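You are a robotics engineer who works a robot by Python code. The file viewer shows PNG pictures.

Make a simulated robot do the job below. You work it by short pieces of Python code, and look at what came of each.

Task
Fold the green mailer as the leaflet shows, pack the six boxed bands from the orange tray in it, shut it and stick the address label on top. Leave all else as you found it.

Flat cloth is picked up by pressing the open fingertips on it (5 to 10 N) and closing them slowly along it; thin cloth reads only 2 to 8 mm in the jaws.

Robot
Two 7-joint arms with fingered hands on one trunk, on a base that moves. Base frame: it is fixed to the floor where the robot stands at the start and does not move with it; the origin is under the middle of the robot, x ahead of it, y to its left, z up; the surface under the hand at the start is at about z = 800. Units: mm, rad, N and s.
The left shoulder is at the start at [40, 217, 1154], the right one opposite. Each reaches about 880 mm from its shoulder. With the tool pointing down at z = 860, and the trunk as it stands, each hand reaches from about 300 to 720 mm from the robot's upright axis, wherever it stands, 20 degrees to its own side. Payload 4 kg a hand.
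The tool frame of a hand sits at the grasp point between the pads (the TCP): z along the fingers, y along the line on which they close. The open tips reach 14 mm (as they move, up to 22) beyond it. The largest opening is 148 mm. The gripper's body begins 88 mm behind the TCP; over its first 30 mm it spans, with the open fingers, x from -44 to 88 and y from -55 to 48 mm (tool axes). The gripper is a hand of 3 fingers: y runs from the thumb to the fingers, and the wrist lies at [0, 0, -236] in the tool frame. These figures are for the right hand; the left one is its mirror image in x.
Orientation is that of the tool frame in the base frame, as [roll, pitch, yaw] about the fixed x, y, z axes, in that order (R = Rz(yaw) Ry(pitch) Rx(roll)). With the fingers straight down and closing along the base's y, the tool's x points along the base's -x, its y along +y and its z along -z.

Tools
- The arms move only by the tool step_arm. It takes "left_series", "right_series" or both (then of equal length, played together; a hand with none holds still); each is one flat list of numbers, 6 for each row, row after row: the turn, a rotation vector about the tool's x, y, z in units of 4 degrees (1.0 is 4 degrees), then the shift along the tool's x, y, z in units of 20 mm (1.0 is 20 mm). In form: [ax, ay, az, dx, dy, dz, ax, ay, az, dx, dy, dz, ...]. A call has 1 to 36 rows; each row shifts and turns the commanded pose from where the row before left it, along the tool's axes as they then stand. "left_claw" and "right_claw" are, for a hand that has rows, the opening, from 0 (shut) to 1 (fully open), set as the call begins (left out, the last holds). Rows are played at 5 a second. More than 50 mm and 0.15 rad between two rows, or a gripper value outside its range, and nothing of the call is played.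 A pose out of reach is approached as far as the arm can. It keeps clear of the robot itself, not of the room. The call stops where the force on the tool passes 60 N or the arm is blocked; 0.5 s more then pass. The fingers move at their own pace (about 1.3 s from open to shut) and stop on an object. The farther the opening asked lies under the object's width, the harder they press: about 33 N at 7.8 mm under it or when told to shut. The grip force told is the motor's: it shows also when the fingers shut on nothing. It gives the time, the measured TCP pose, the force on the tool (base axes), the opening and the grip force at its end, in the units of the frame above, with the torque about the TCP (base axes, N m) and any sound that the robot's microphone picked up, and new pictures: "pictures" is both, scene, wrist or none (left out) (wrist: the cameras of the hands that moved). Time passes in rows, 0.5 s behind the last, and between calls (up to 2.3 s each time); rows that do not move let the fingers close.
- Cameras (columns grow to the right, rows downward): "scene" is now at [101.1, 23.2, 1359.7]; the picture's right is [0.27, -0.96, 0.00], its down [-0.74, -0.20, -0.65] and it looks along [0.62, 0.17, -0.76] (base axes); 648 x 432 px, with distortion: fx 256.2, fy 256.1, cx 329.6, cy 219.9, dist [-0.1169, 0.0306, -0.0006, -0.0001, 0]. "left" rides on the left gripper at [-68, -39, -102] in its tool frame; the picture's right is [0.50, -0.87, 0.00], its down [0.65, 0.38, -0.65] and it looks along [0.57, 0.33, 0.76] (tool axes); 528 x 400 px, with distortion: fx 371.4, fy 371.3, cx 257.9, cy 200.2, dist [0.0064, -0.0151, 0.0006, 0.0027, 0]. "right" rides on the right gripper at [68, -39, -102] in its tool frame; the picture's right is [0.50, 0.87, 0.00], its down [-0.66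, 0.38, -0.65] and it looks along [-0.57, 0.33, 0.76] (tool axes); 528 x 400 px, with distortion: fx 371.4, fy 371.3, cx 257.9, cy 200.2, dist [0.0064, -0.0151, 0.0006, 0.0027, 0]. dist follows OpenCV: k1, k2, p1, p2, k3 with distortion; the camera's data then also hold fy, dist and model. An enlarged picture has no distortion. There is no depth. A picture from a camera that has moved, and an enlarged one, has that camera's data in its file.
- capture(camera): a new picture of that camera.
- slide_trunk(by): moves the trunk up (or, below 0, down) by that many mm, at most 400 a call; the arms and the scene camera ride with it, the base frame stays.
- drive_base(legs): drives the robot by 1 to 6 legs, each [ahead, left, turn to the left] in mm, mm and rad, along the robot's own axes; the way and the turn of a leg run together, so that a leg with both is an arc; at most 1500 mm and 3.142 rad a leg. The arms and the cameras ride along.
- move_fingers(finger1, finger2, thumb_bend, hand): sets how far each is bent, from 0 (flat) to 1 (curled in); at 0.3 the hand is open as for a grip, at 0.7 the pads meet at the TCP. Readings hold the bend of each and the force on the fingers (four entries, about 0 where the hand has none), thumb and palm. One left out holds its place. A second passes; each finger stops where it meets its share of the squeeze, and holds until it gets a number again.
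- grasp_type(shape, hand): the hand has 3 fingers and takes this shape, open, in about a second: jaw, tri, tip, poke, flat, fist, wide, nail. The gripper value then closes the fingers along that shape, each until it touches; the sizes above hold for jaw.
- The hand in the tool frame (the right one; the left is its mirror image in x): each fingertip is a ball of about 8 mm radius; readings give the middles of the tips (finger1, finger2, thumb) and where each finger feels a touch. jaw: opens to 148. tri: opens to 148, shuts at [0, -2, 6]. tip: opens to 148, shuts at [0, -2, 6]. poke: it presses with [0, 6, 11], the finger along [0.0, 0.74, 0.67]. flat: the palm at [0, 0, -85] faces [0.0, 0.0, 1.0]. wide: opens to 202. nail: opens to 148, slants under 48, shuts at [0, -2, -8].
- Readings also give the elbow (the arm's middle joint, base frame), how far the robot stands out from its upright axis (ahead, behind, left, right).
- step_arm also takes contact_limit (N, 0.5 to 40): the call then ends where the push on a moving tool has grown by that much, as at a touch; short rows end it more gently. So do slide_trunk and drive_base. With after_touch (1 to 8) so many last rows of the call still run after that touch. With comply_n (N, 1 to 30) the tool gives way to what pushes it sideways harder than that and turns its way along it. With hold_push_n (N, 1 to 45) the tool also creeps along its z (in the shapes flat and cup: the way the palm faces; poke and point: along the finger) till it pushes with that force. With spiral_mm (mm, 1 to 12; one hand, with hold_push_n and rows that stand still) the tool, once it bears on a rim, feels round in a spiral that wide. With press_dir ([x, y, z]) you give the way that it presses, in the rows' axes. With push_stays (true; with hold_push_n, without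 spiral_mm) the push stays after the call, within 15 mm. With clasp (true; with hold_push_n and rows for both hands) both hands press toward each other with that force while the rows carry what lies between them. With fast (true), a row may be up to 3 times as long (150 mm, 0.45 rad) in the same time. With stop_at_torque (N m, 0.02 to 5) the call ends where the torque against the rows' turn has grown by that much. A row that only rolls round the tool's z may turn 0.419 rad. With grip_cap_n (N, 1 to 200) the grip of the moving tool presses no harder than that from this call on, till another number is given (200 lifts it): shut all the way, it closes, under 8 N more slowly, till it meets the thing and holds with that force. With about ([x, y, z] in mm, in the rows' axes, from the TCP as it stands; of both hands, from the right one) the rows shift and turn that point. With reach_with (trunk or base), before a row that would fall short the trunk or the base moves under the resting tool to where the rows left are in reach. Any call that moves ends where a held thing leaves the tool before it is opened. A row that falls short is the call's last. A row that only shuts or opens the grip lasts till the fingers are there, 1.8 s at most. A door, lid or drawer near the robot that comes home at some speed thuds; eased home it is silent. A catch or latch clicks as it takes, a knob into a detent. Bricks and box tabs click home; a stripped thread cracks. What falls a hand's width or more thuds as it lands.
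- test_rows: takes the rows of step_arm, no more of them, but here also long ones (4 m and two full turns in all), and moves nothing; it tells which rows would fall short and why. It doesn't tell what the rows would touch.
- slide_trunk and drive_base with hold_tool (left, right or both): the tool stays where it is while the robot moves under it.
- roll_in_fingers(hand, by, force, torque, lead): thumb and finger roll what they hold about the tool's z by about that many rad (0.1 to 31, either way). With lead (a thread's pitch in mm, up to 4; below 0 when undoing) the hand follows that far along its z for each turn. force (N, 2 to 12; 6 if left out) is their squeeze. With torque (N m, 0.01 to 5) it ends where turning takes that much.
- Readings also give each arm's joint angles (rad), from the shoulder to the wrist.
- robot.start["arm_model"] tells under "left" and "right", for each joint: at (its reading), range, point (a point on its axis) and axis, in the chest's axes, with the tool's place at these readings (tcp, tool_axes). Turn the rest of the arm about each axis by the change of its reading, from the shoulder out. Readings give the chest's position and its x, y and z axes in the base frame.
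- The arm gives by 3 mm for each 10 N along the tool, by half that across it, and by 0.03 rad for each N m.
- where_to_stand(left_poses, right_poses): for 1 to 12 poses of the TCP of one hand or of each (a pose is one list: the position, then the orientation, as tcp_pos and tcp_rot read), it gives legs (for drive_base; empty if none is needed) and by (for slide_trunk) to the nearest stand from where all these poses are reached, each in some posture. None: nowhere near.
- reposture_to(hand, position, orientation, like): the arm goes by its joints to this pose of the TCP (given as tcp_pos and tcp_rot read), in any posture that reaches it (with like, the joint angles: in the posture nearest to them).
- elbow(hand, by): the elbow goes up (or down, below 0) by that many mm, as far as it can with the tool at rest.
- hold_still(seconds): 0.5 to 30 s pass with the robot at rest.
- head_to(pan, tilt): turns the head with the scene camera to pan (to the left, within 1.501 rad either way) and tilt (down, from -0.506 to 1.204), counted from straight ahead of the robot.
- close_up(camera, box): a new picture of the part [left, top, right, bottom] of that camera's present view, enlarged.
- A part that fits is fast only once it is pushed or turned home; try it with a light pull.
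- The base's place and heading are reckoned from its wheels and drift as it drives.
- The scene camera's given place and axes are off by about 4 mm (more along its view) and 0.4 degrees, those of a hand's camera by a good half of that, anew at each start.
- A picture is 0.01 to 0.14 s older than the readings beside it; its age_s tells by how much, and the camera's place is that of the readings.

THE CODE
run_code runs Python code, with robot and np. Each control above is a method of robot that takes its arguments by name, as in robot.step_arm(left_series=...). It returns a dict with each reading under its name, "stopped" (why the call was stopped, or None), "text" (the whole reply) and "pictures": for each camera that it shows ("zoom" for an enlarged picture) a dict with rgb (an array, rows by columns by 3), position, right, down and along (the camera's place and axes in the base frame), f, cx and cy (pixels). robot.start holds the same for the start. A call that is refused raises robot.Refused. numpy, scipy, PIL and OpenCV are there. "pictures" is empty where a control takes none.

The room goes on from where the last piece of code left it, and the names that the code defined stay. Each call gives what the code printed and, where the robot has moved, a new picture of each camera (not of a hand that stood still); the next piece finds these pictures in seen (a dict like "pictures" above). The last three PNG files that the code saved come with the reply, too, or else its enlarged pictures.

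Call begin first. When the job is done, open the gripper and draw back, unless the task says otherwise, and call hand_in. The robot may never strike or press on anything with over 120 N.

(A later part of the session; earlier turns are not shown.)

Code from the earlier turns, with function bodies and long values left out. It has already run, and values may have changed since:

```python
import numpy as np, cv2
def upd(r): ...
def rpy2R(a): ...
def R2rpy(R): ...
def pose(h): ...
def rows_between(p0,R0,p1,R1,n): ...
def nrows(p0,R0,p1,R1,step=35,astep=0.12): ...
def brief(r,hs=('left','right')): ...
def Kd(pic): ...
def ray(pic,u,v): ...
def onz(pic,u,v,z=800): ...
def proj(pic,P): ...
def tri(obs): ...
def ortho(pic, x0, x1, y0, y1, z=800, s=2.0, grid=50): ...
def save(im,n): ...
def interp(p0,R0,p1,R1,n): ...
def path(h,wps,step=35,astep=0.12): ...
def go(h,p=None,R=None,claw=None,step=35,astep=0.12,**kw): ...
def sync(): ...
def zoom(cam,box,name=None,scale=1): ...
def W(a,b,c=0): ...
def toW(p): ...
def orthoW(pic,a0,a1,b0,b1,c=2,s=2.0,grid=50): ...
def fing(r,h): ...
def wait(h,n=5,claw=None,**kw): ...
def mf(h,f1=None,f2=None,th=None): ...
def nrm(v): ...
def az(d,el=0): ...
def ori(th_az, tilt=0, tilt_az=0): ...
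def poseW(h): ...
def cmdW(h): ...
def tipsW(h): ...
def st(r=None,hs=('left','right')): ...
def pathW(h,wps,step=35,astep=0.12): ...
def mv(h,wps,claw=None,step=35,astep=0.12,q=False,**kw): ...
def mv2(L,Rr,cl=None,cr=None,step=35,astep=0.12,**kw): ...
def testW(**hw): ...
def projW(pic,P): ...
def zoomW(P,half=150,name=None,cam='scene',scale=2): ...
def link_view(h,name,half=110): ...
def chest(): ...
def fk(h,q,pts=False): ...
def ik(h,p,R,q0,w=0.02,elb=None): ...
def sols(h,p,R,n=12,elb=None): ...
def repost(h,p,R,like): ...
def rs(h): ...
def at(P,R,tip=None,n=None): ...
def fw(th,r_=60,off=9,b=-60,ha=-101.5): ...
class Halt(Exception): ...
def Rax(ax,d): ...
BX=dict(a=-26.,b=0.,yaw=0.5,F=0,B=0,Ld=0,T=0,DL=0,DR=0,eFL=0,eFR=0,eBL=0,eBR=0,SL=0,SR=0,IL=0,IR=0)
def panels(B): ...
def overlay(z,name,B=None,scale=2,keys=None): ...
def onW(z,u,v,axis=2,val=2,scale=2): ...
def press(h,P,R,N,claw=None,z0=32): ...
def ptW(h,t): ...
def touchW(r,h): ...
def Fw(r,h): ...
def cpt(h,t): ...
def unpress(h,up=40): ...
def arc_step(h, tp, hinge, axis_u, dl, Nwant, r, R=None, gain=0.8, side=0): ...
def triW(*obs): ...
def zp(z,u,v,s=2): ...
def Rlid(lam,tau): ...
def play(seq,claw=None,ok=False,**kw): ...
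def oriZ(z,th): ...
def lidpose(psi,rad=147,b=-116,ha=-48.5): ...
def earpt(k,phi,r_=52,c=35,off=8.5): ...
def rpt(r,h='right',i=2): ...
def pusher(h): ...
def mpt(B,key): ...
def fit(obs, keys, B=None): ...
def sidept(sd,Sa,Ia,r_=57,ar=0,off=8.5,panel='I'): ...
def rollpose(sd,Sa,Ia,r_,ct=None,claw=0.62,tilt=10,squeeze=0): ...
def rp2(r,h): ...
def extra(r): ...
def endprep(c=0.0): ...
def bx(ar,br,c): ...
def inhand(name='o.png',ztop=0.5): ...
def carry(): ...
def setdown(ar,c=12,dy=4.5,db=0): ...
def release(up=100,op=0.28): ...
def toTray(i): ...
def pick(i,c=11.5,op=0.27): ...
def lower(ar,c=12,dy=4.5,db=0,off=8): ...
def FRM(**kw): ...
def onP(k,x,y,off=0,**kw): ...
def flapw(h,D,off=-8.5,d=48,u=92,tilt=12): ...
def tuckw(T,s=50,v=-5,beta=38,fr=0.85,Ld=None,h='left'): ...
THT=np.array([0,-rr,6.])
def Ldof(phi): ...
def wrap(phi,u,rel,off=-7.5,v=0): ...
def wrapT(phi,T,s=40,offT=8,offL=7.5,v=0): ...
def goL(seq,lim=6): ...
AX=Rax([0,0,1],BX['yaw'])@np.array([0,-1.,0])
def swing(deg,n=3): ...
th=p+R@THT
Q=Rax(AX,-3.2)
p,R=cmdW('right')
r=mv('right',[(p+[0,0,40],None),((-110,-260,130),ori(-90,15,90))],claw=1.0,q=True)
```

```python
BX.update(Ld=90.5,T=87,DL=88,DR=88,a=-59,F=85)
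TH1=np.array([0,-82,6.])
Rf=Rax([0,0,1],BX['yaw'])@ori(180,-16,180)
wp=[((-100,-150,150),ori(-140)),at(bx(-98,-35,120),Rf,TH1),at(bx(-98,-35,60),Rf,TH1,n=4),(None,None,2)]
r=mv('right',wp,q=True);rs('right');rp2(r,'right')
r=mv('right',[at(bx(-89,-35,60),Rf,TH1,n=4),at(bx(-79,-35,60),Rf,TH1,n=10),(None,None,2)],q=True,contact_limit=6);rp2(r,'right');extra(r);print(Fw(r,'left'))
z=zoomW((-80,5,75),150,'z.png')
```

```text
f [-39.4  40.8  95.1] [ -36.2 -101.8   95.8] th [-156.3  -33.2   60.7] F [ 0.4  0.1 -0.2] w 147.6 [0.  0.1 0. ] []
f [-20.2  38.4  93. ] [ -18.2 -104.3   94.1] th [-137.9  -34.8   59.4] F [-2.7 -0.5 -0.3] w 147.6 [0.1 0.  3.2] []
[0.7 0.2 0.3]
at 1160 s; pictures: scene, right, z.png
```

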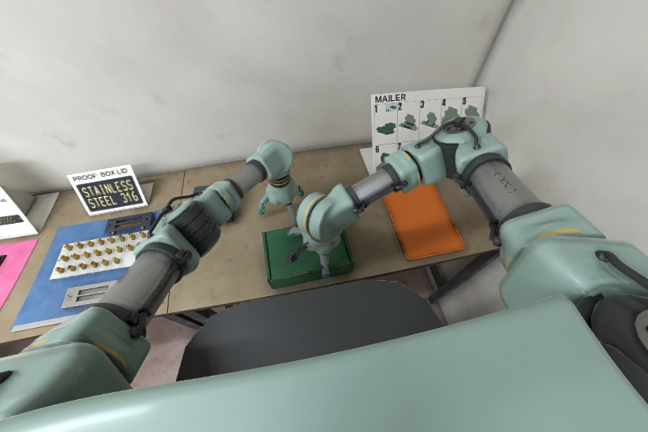

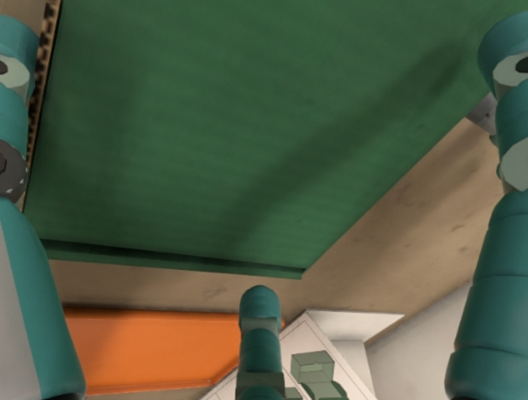

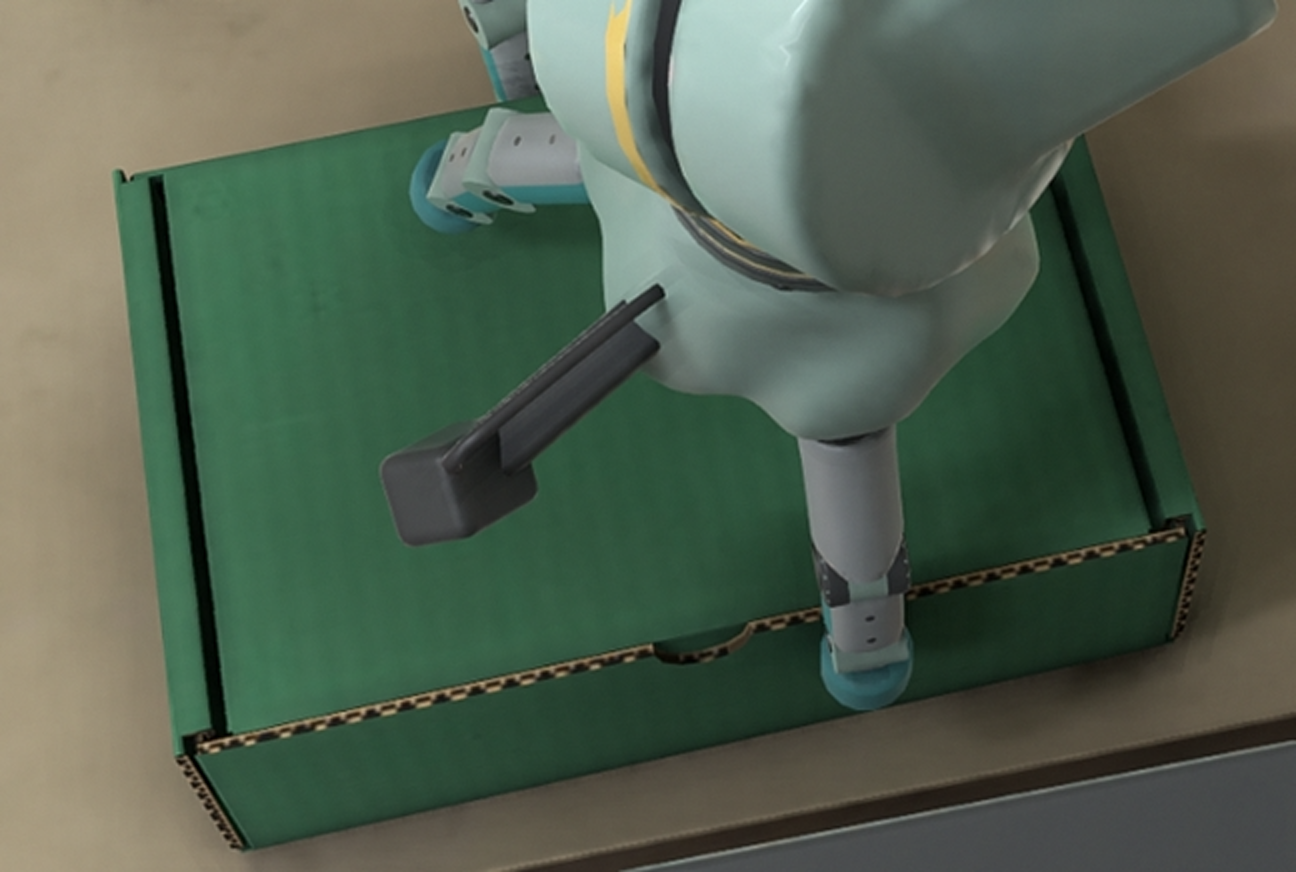

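```python
r=mv('right',[at(bx(-98,-35,60),Rf,TH1,n=5),at(bx(-98,-35,125),Rf,TH1),((-100,-160,160),ori(-140)),((-110,-280,150),ori(-90,10,90))],q=True)
p,R=cmdW('left')
r=mv('left',[(p+[15,0,0],None,3),(p+[15,10,130],None),((20,200,200),ori(0)),((-60,290,190),ori(60))],q=True)
z=zoomW((-70,5,75),150,'z.png')
z2=zoomW((170,285,50),120,'z2.png')
```

```text
at 1171 s; pictures: scene, right, left, z.png, z2.png
```

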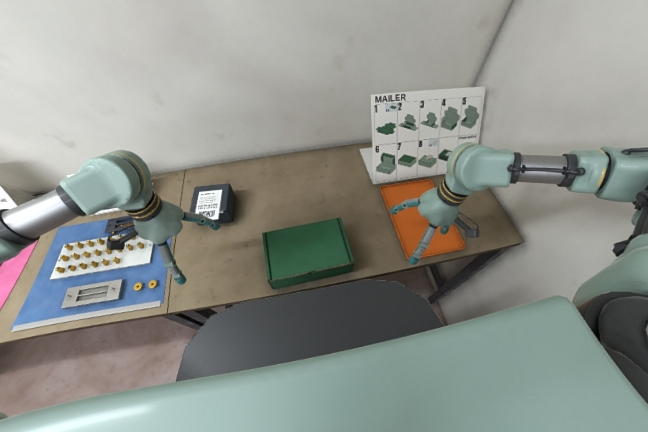

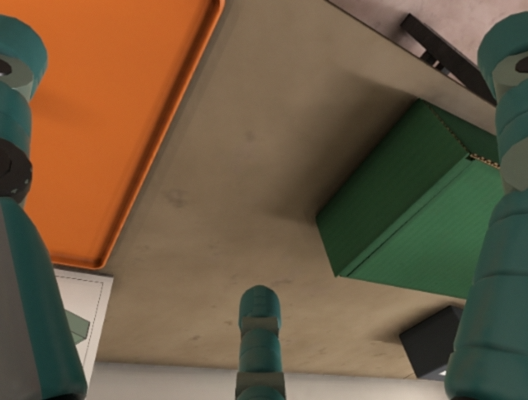

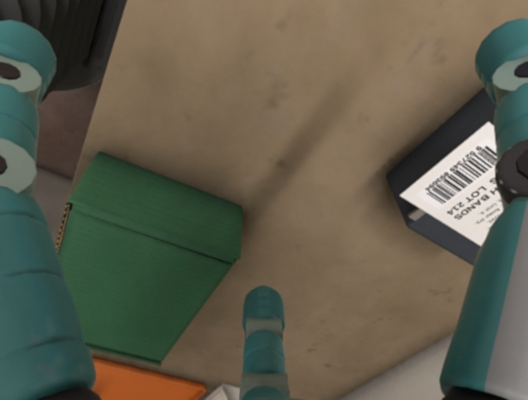

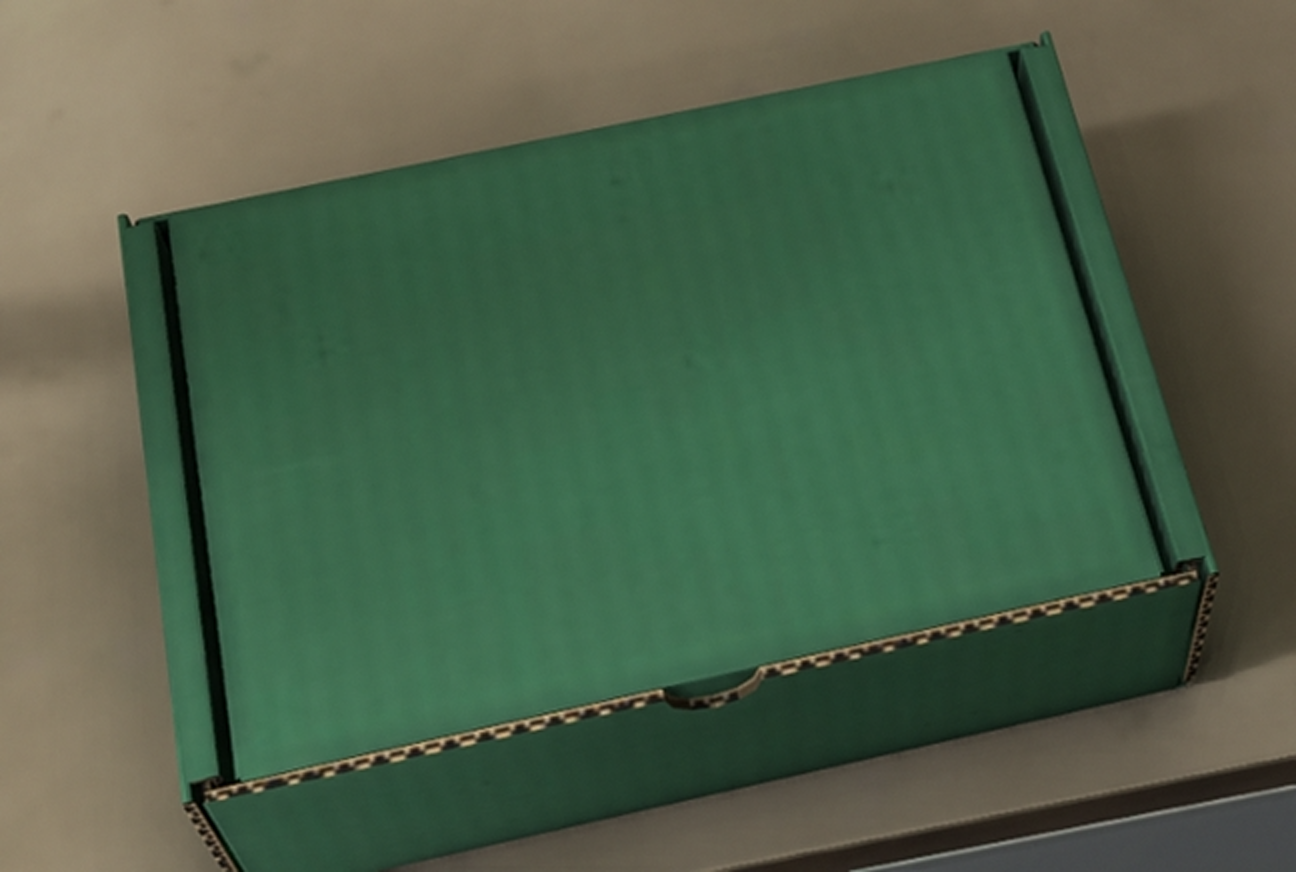

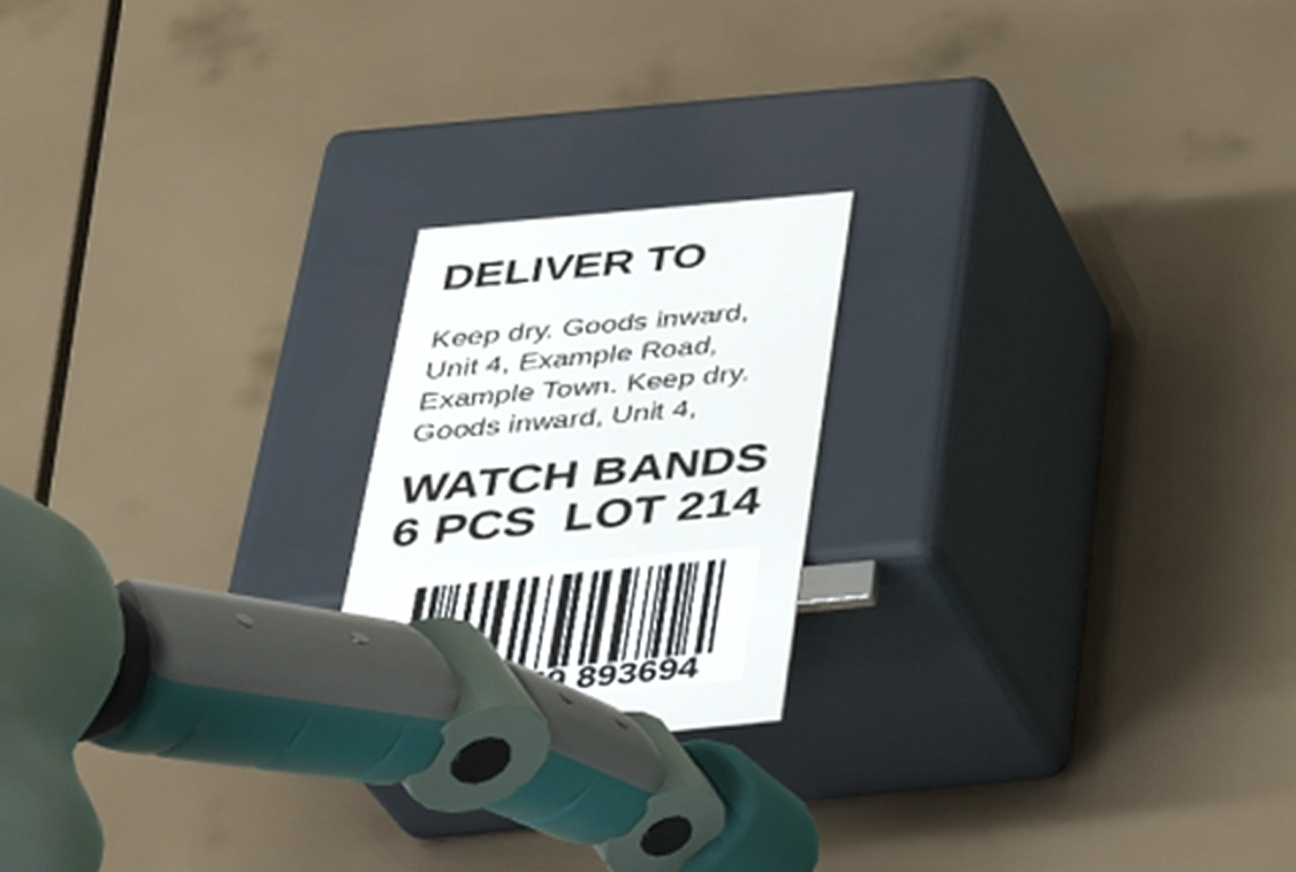

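```python
r=mv('left',[((-110,300,170),ori(110))],claw=1.0,q=True)
zs=zoomW((160,285,60),110,'zs.png')
r=mv('left',[((10,190,170),ori(170))],q=True);rs('left')
zl1=zoomW((150,280,70),110,'zl1.png',cam='left')
```

```text
at 1176 s; pictures: scene, left, zs.png, zl1.png
```

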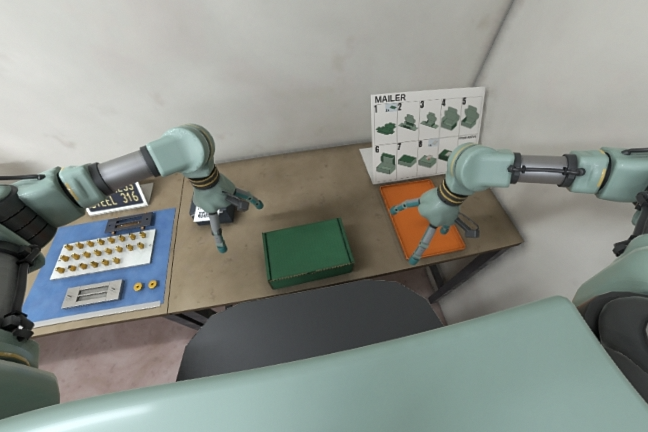

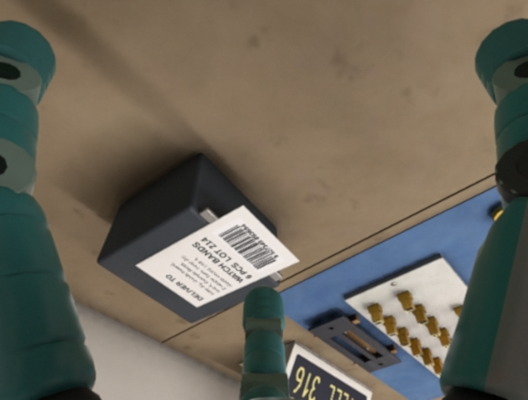

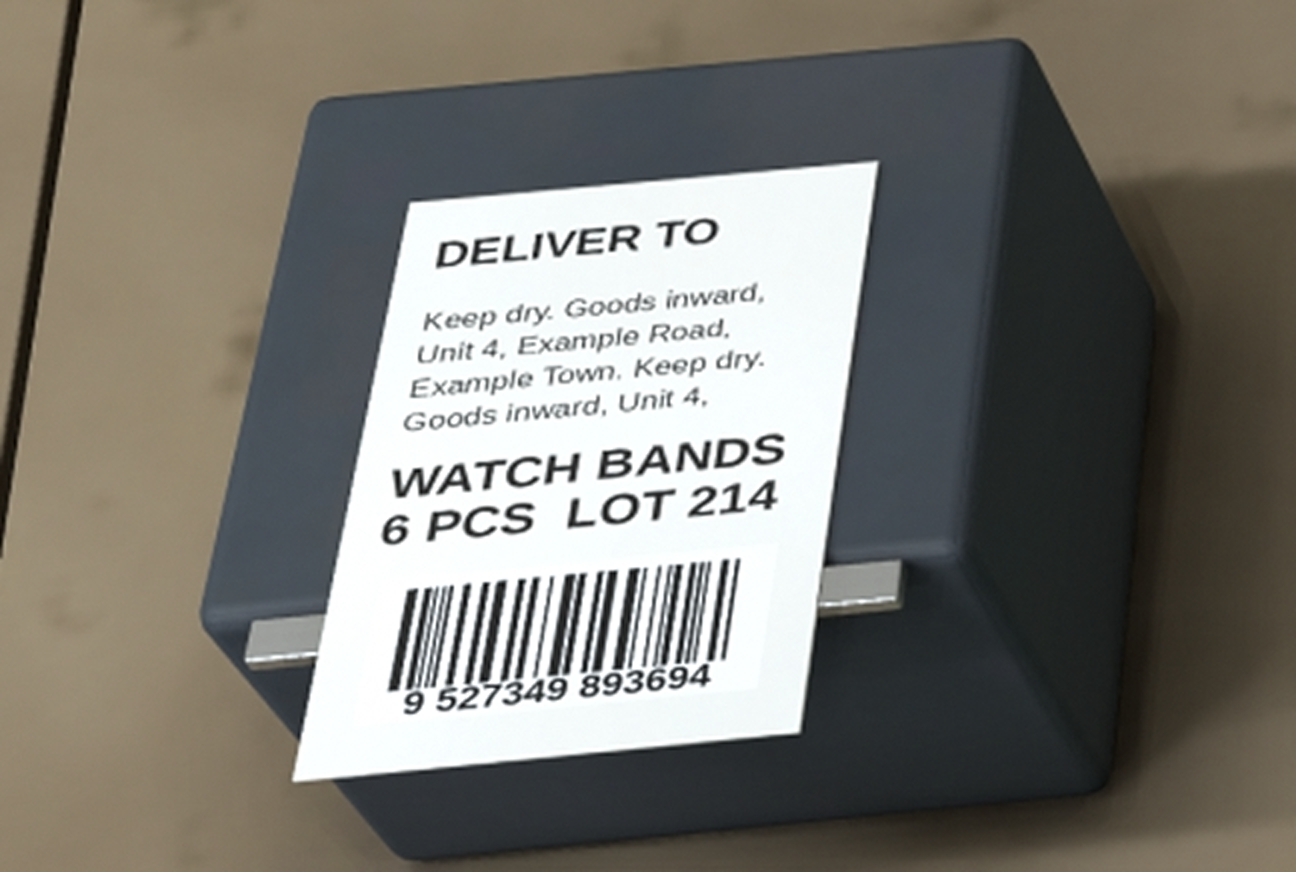

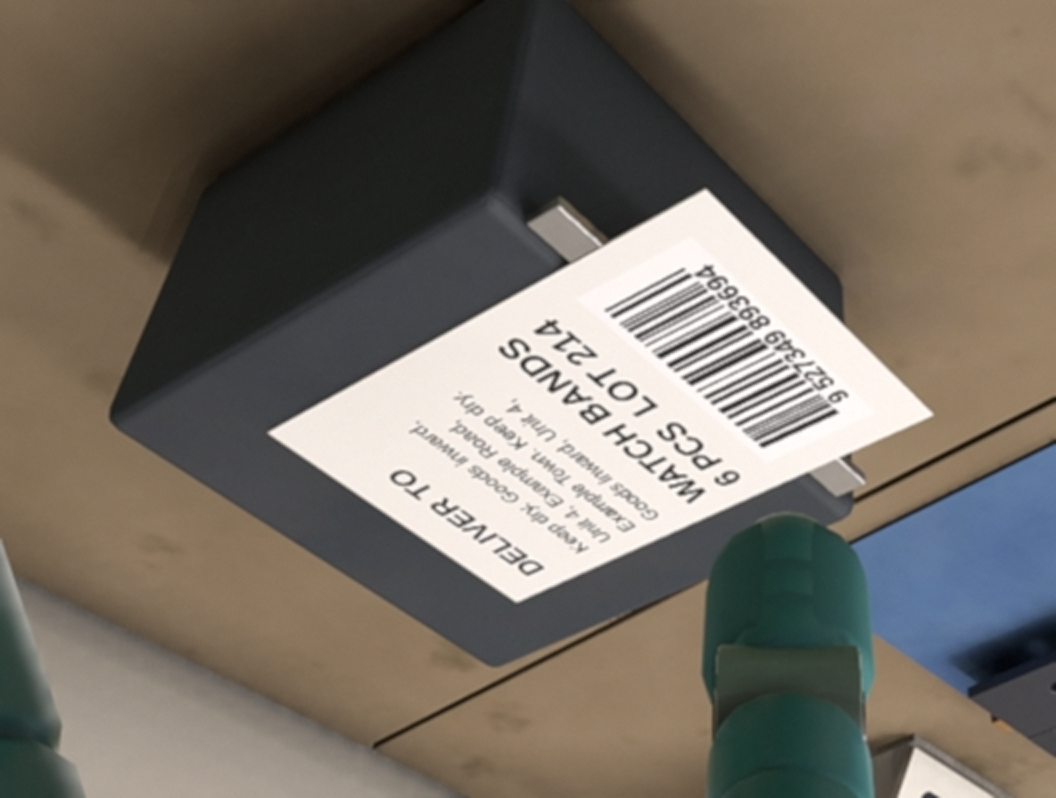

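```python
r=mv('left',[((30,280,190),ori(100)),((110,370,160),ori(40))],q=True);rs('left')
zl2=zoomW((150,280,75),95,'zl2.png',cam='left')
```

```text
at 1181 s; pictures: scene, left, zl2.png
```

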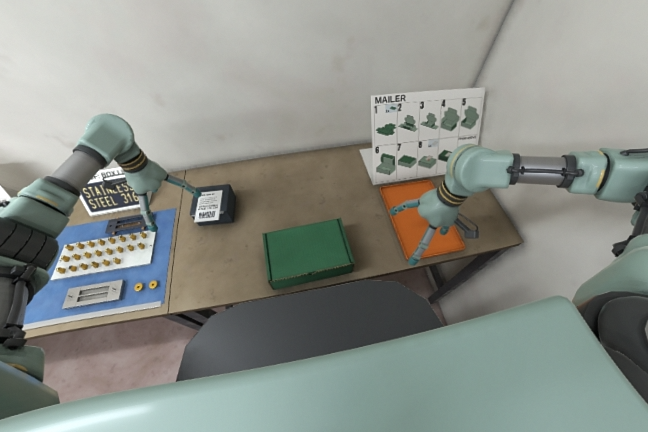

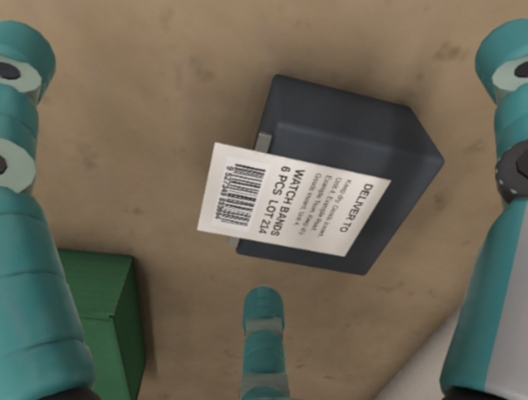

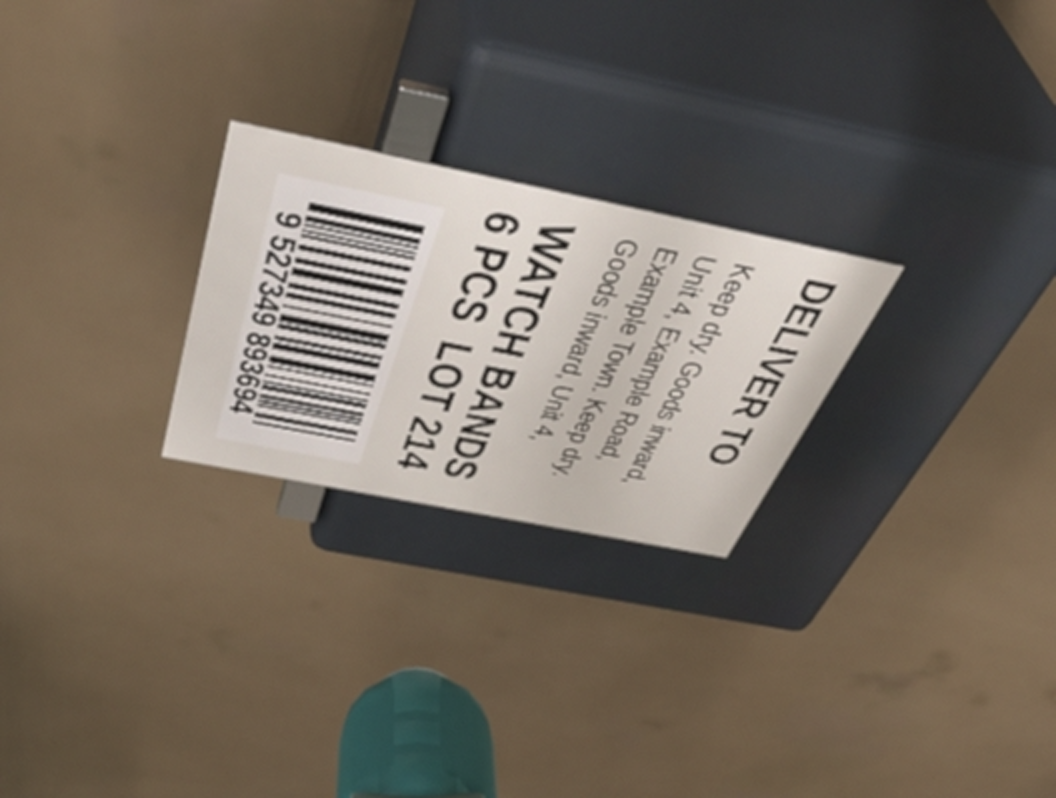

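```python
pts={'FL':((409,202),(517,602),(905,266)),'FR':((879,160),(267,433),(727,557)),'NR':((801,733),(706,188),(162,456)),'NL':((293,781),(934,414),(231,121)),
'barR':((902,598),(560,202),(277,516)),'barL':((245,660),(865,478),(400,87)),'topFR':((958,547),(495,193),(314,545))}
LP={}
for k,(a,b,c) in pts.items():
    P3,e=triW(zp(zs,*a),zp(zl1,*b),zp(zl2,*c));P2,e2=triW(zp(zl1,*b),zp(zl2,*c));LP[k]=P2;print(k,P3,e,P2,e2)
print('len',np.linalg.norm(LP['FL']-LP['NL']),np.linalg.norm(LP['FR']-LP['NR']),'wid',np.linalg.norm(LP['FL']-LP['FR']),np.linalg.norm(LP['NL']-LP['NR']))
d=(LP['FL']+LP['FR']-LP['NL']-LP['NR'])/2;print('dir',d,np.degrees(np.arctan2(d[1],d[0])))
print(robot.start['text'][:1500])
```

```text
FL [201.9 322.   76.5] [2.8, 3.6, 0.9] [200.6 323.3  76.7] [2.1, 2.1]
FR [197.4 246.6  75.4] [2.9, 3.8, 1.2] [196.  248.4  76.1] [2.1, 2.1]
NR [ 83.9 254.6  75.1] [1.7, 3.5, 2.1] [ 83.6 255.8  75.5] [2.7, 2.7]
NL [ 89.1 329.8  76.2] [1.4, 3.4, 2.1] [ 88.7 330.5  76.1] [2.7, 2.7]
barR [107.3 240.8  73.9] [2.4, 4.0, 2.0] [106.7 242.4  74.3] [2.8, 2.8]
barL [113.8 339.5  75. ] [1.8, 3.5, 1.7] [113.2 340.1  74.5] [2.6, 2.6]
topFR [115.8 232.6  72.9] [2.6, 4.3, 1.9] [115.  234.2  73.2] [2.9, 2.9]
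len 112.19069343543447 112.65231596137659 wid 74.97530497103688 74.93035632515296
dir [112.2  -7.3   0.6] -3.7244780381370792
t: 0.0
left_tcp_pos: [385.3, 352.0, 1002.7]
left_tcp_rot: [-3.139, 0.001, -3.141]
left_ft_force: [0.3, 0.6, -0.3]
left_wrist_torque: [0.0, 0.03, 0.0]
left_grip_width: 147.7
left_finger_force: 0.0
left_shape: jaw
left_bend: [0.3, 0.3, 0.3]
left_finger forces: [0.0, 0.0, 0.0, 0.0, 0.1, 0.1]
left_fingertips: [[-71.1, 41.9, 6.0], [71.6, 41.5, 5.9], [0.0, -81.3, 6.4]]
left_joint angles: [1.62, 1.208, -1.319, 2.114, -2.232, 2.283, -1.471]
left_elbow: [198.6, 547.5, 1170.8]
right_tcp_pos: [452.4, 12.9, 1022.7]
right_tcp_rot: [3.141, -0.002, 3.139]
right_ft_force: [0.3, -0.5, -0.2]
right_wrist_torque: [0.04, 0.0, -0.01]
right_grip_width: 147.9
right_finger_force: 0.0
right_shape: jaw
right_bend: [0.3, 0.3, 0.3]
right_finger forces: [0.0, 0.0, 0.0, 0.0, 0.1, 0.1]
right_fingertips: [[70.9, 41.9, 5.8], [-71.0, 41.1, 5.5], [0.6, -82.3, 6.2]]
right_joint angles: [1.77, 0.206, -1.496, 1.679, -2.051, 2.042, 2.379]
right_elbow: [394.3, -261.4, 1228.3]
trunk travel left (down, up): [-325.0, 181.0]
robot x, y, heading: [-0.7, -3.7, -0.003]
stands out: [535.0, 276.0, 621.0, 316.0]
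chest position: [4.6, 2.3, 1153.1]
chest axes: [[1.0, 0.0, -0.0042], [0.0, 1.0, -0.0017], [0.0042, 0.0017, 1.0]]
head pan, tilt: [0.271, 0.864]
at 1181 s; pictures: none, as the robot has not moved
```

```python
r=mv2([((20,330,190),ori(90)),((-60,300,200),ori(150))],[((-130,-380,150),ori(-90))],cl=0.5,cr=1.0)
zf=zoom('scene',[432,128,492,176],'zf.png',2)
```

```text
L tcp [-61.9 299.9 201.1] z [0.0, -0.01, -1.0] F [ 0.7 -0.2  0.2] w 74.2 ff [0.1, 0.0, 0.0, 0.0] tips [[-61.7, 255.6, 195.1], [-23.7, 323.2, 194.5], [-101.0, 322.1, 195.7]] err 2.2
R tcp [-129.  -379.9  148.6] z [-0.0, 0.01, -1.0] F [ 0.2 -0.1 -0.4] w 147.6 ff [0.0, 0.1, 0.0, 0.0] tips [[-199.8, -338.3, 142.9], [-57.1, -339.2, 143.7], [-129.4, -462.2, 142.0]] err 1.7
at 1185 s; pictures: scene, right, left, zf.png
```

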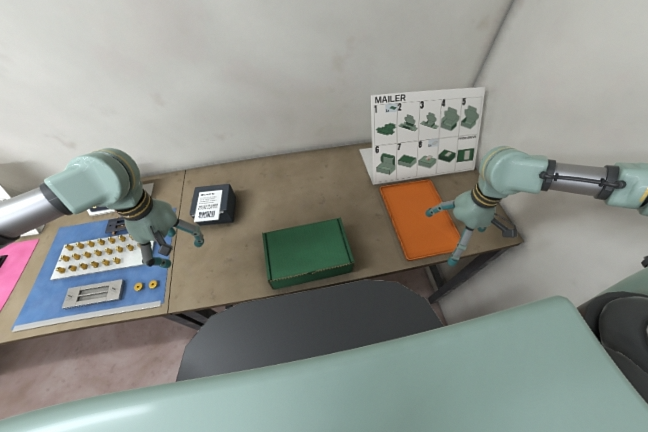

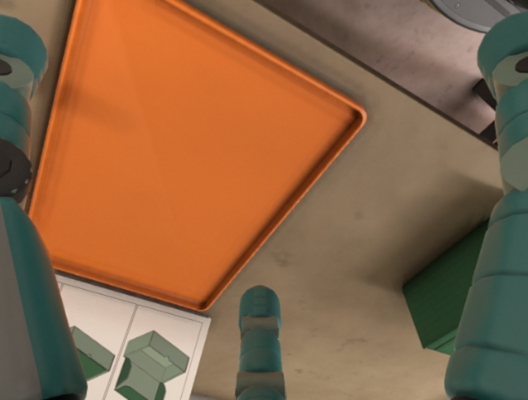

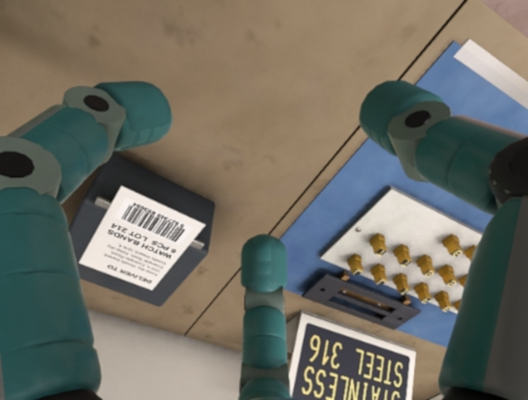

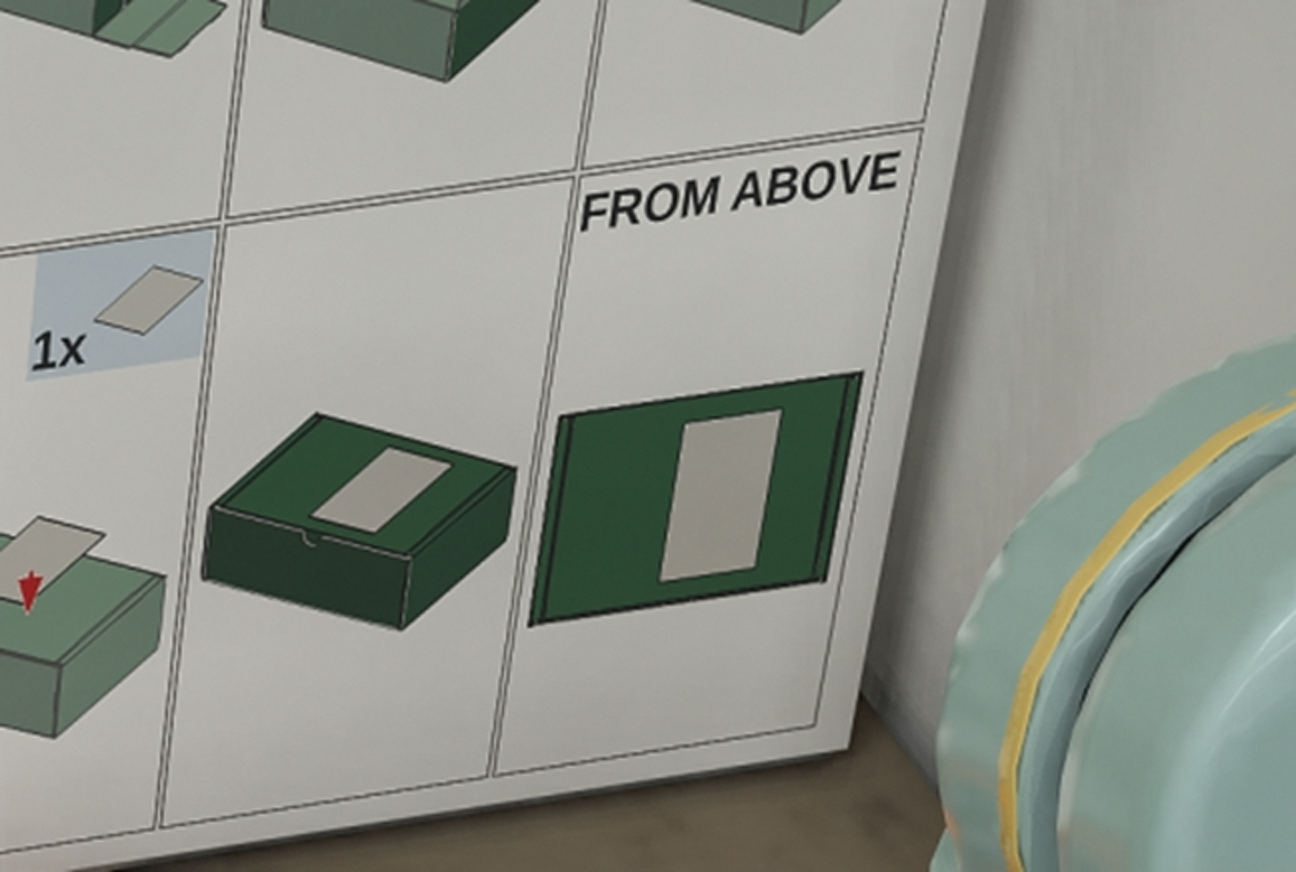

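```python
Hm=cv2.getPerspectiveTransform(np.float32([(560,415),(863,371),(826,582),(528,627)]),np.float32([(75.5,117),(75.5,-117),(-75.5,-117),(-75.5,117)]))
q=cv2.perspectiveTransform(np.float32([[(684,423),(782,409),(756,568),(660,582)]]),Hm)[0];print(q,q.mean(0))
r=upd(robot.slide_trunk(by=-130,hold_tool='both'));rs('left');rs('right');st()
LY=-3.7;LN=np.array([86.3,293.0,76.0]);ld=az(LY)
RL=Rax([0,0,1],LY)@ori(180,75,0);PL=np.array([0,-2,5.5])
G=LN+11*ld+[0,0,0.7]
wp=[((0,300,170),ori(180,35,0)),at(G-70*ld+[0,0,20],RL,PL),at(G-35*ld,RL,PL)]
t=testW(left=wp+[at(G,RL,PL),at(G+[-30,0,60],RL,PL)])
```

```text
[[ 56.8  18.4]
 [ 56.6 -57.6]
 [-57.2 -58.3]
 [-56.9  17.1]] [ -0.2 -20.1]
L tcp [-61.5 299.8 201.2] z [0.0, -0.01, -1.0] F [0.2 0.4 0. ] w 74.2 ff [0.1, 0.0, 0.0, 0.0] tips [[-60.5, 255.4, 195.5], [-23.3, 323.0, 194.6], [-100.6, 322.1, 195.8]] err 0.1
R tcp [-128.9 -378.5  147.8] z [-0.0, 0.01, -1.0] F [-0.  -0.1 -0. ] w 147.6 ff [0.0, 0.0, 0.0, 0.0] tips [[-199.8, -337.0, 142.1], [-57.1, -337.9, 142.9], [-129.3, -460.9, 141.2]] err 0.0
every row is in reach
at 1189 s; pictures: scene
```

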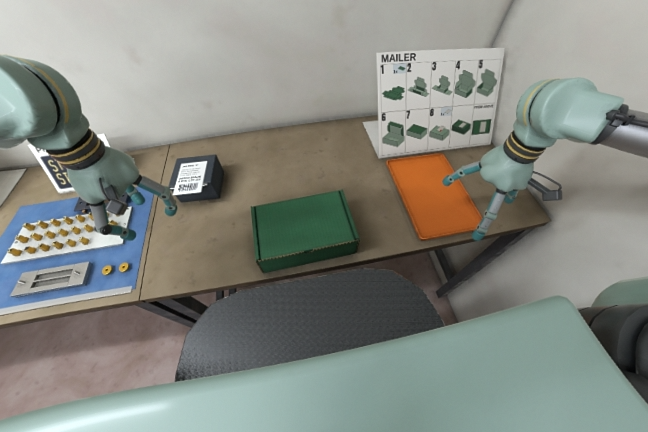

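```python
r=mv('left',wp[:1],claw=0.3,q=True);print(toW(r['left_elbow']),r['left_joint angles'])
r=mv('left',wp[1:2]+[(None,None,1)],q=True);print(toW(r['left_elbow']),r['left_joint angles']);rs('left')
r=mv('left',[wp[2]+(4,),(None,None,2)],q=True);st(r,['left'])
zl3=zoomW(G,70,'zl3.png',cam='left')
```

```text
[-258.5  554.1  350.5] [1.328, 1.126, -1.37, 2.375, 1.428, -1.721, 1.784]
[-320.8  554.5  251.3] [0.679, 1.133, -1.424, 2.283, -0.188, -1.306, 2.08]
L tcp [ 58.2 294.7  80.9] z [0.96, -0.06, -0.26] F [ 0.3 -0.4  0.1] w 44.4 ff [0.1, 0.0, 0.1, 0.1] tips [[66.1, 267.6, 94.4], [69.2, 320.2, 93.7], [56.2, 295.0, 49.7]] err 1.1
at 1194 s; pictures: scene, left, zl3.png
```

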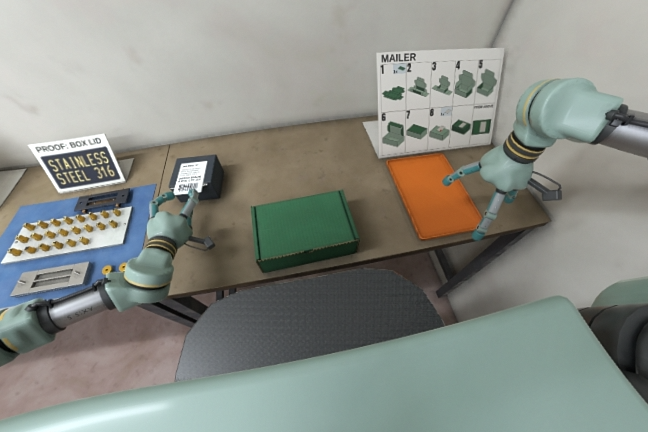

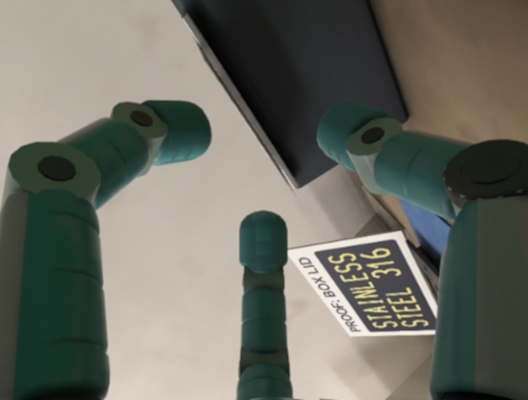

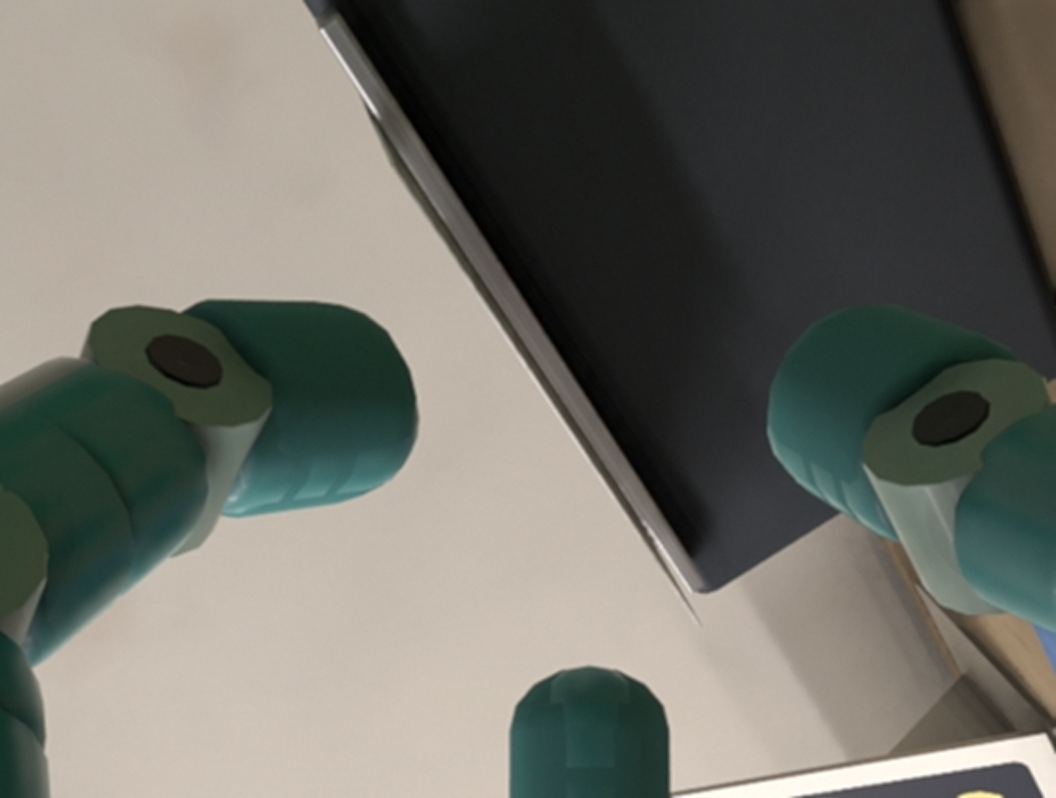

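```python
def RLab(tilt,yaw=LY): return Rax([0,0,1],yaw)@ori(0,90-tilt,0)
RL0=RL;RL=RLab(15)
zt=RLab(35)[:,2]
wp=[at(G-65*ld+[0,0,15],RL0,PL),((30,298,170),oriZ(zt,(0,0,-1))),((30,298,170),oriZ(zt,(0,1,0))),((30,298,170),RLab(35)),at(G-65*ld+[0,0,20],RL,PL)]
t=testW(left=wp+[at(G,RL,PL)])
if 'every row' in t:
    r=mv('left',wp+[(None,None,1)],q=True);print(toW(r['left_elbow']),r['left_joint angles']);rs('left')
    r=mv('left',[at(G-35*ld,RL,PL,n=4),(None,None,2)],q=True);st(r,['left'])
    zl3=zoomW(G,70,'zl3.png',cam='left')
```

```text
every row is in reach
[-274.9  549.6  293.5] [1.107, 1.103, -1.967, 2.26, -0.194, -1.45, -0.773]
L tcp [ 55.5 294.7  76.2] z [0.96, -0.06, -0.26] F [ 0.3  0.3 -0.4] w 44.4 ff [0.0, 0.0, 0.0, 0.0] tips [[58.7, 321.2, 59.8], [55.5, 268.6, 60.3], [69.3, 293.5, 104.3]] err 1.1
at 1203 s; pictures: scene, left, zl3.png
```

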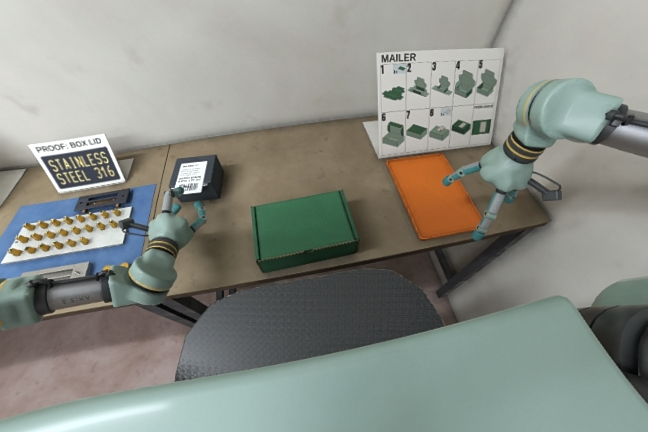

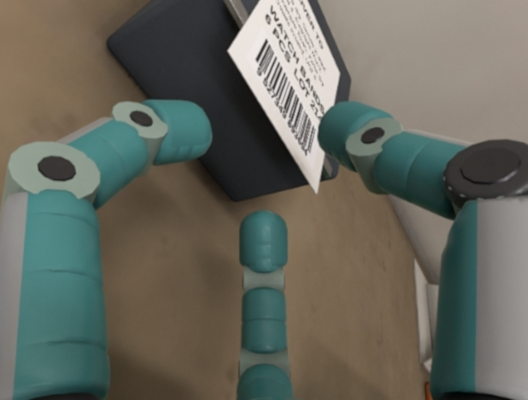

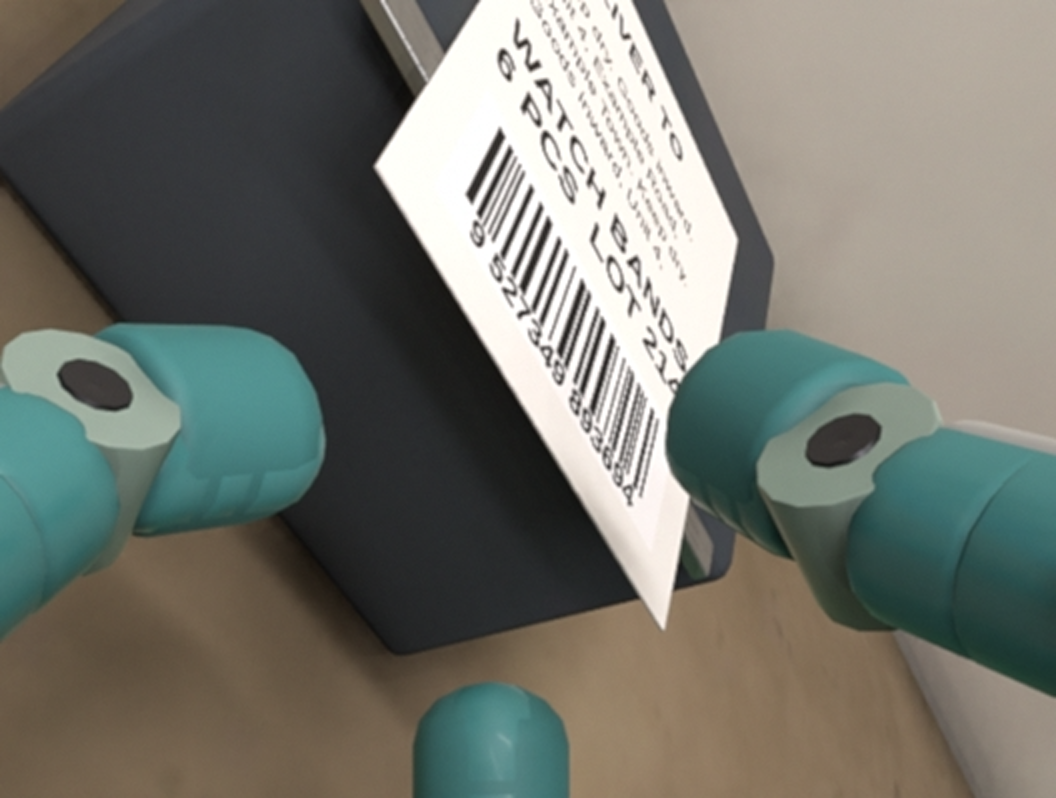

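```python
NL,e=triW(zp(zl3,374,166),zp(zl2,231,121));NR,e2=triW(zp(zl3,664,630),zp(zl2,162,456));print(NL,e,NR,e2)
print(onW(zl3,374,166,2,76),onW(zl3,664,630,2,76))
LN=(NL+NR)/2;G=LN+11.5*ld+[0,0,0.7];print(G)
r=mv('left',[at(G,RL,PL,n=7),(None,None,3)],q=True,contact_limit=2);st(r,['left']);print(ptW('left',PL) if False else poseW('left')[0]+poseW('left')[1]@PL)
zl4=zoomW(G,55,'zl4.png',cam='left')
```

```text
[ 91.1 325.9  74.7] [2.0, 2.0] [ 85.2 250.7  75.5] [2.3, 2.3]
[ 90.6 324.4  76. ] [ 86.5 247.2  76. ]
[ 99.6 287.6  75.8]
L tcp [ 92.8 286.1  76.7] z [0.96, -0.06, -0.26] F [ 0.3  0.3 -0. ] w 44.4 ff [0.0, 0.1, 0.0, 0.0] tips [[96.1, 312.6, 60.3], [92.8, 260.0, 60.8], [106.6, 284.9, 104.8]] err 2.5
[ 98.6 285.8  77.2]
at 1206 s; pictures: scene, left, zl4.png
```

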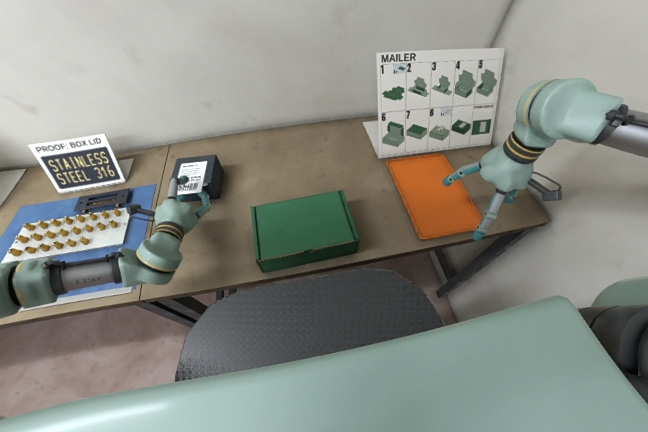

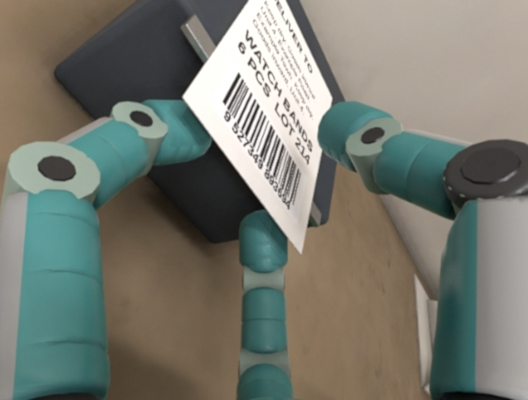

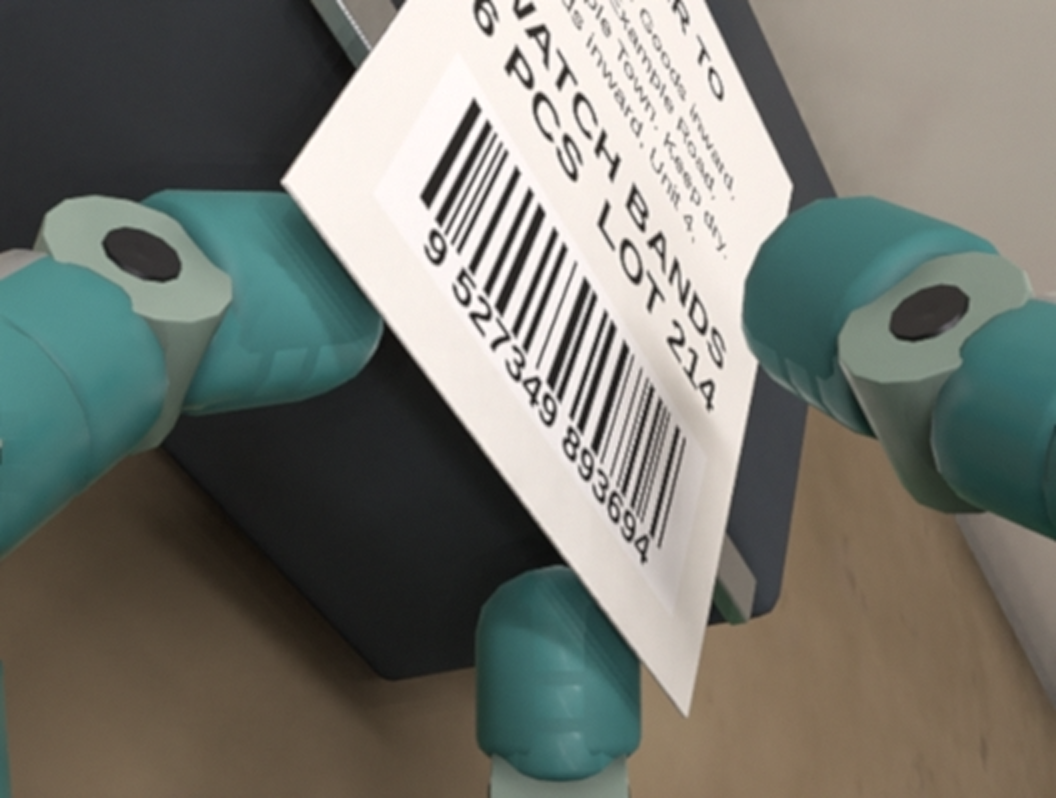

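```python
for c in (73,74,75,76,77,78):
    a_=onW(zl4,281,181,2,c);b_=onW(zl4,688,717,2,c);f_=onW(zl4,792,187,2,c);print(c,a_,b_,round(np.linalg.norm(a_-b_),1),round(np.linalg.norm(f_-b_),1),(a_+b_)/2)
```

```text
73 [ 94.  322.3  73. ] [ 89.2 242.   73. ] 80.4 120.2 [ 91.6 282.2  73. ]
74 [ 92.8 322.8  74. ] [ 88.1 243.7  74. ] 79.2 118.4 [ 90.4 283.3  74. ]
75 [ 91.6 323.3  75. ] [ 86.9 245.4  75. ] 78.1 116.6 [ 89.2 284.4  75. ]
76 [ 90.3 323.9  76. ] [ 85.7 247.1  76. ] 76.9 114.9 [ 88.  285.5  76. ]
77 [ 89.1 324.4  77. ] [ 84.5 248.8  77. ] 75.7 113.1 [ 86.8 286.6  77. ]
78 [ 87.8 324.9  78. ] [ 83.4 250.5  78. ] 74.5 111.4 [ 85.6 287.7  78. ]
at 1206 s; pictures: none, as the robot has not moved
```

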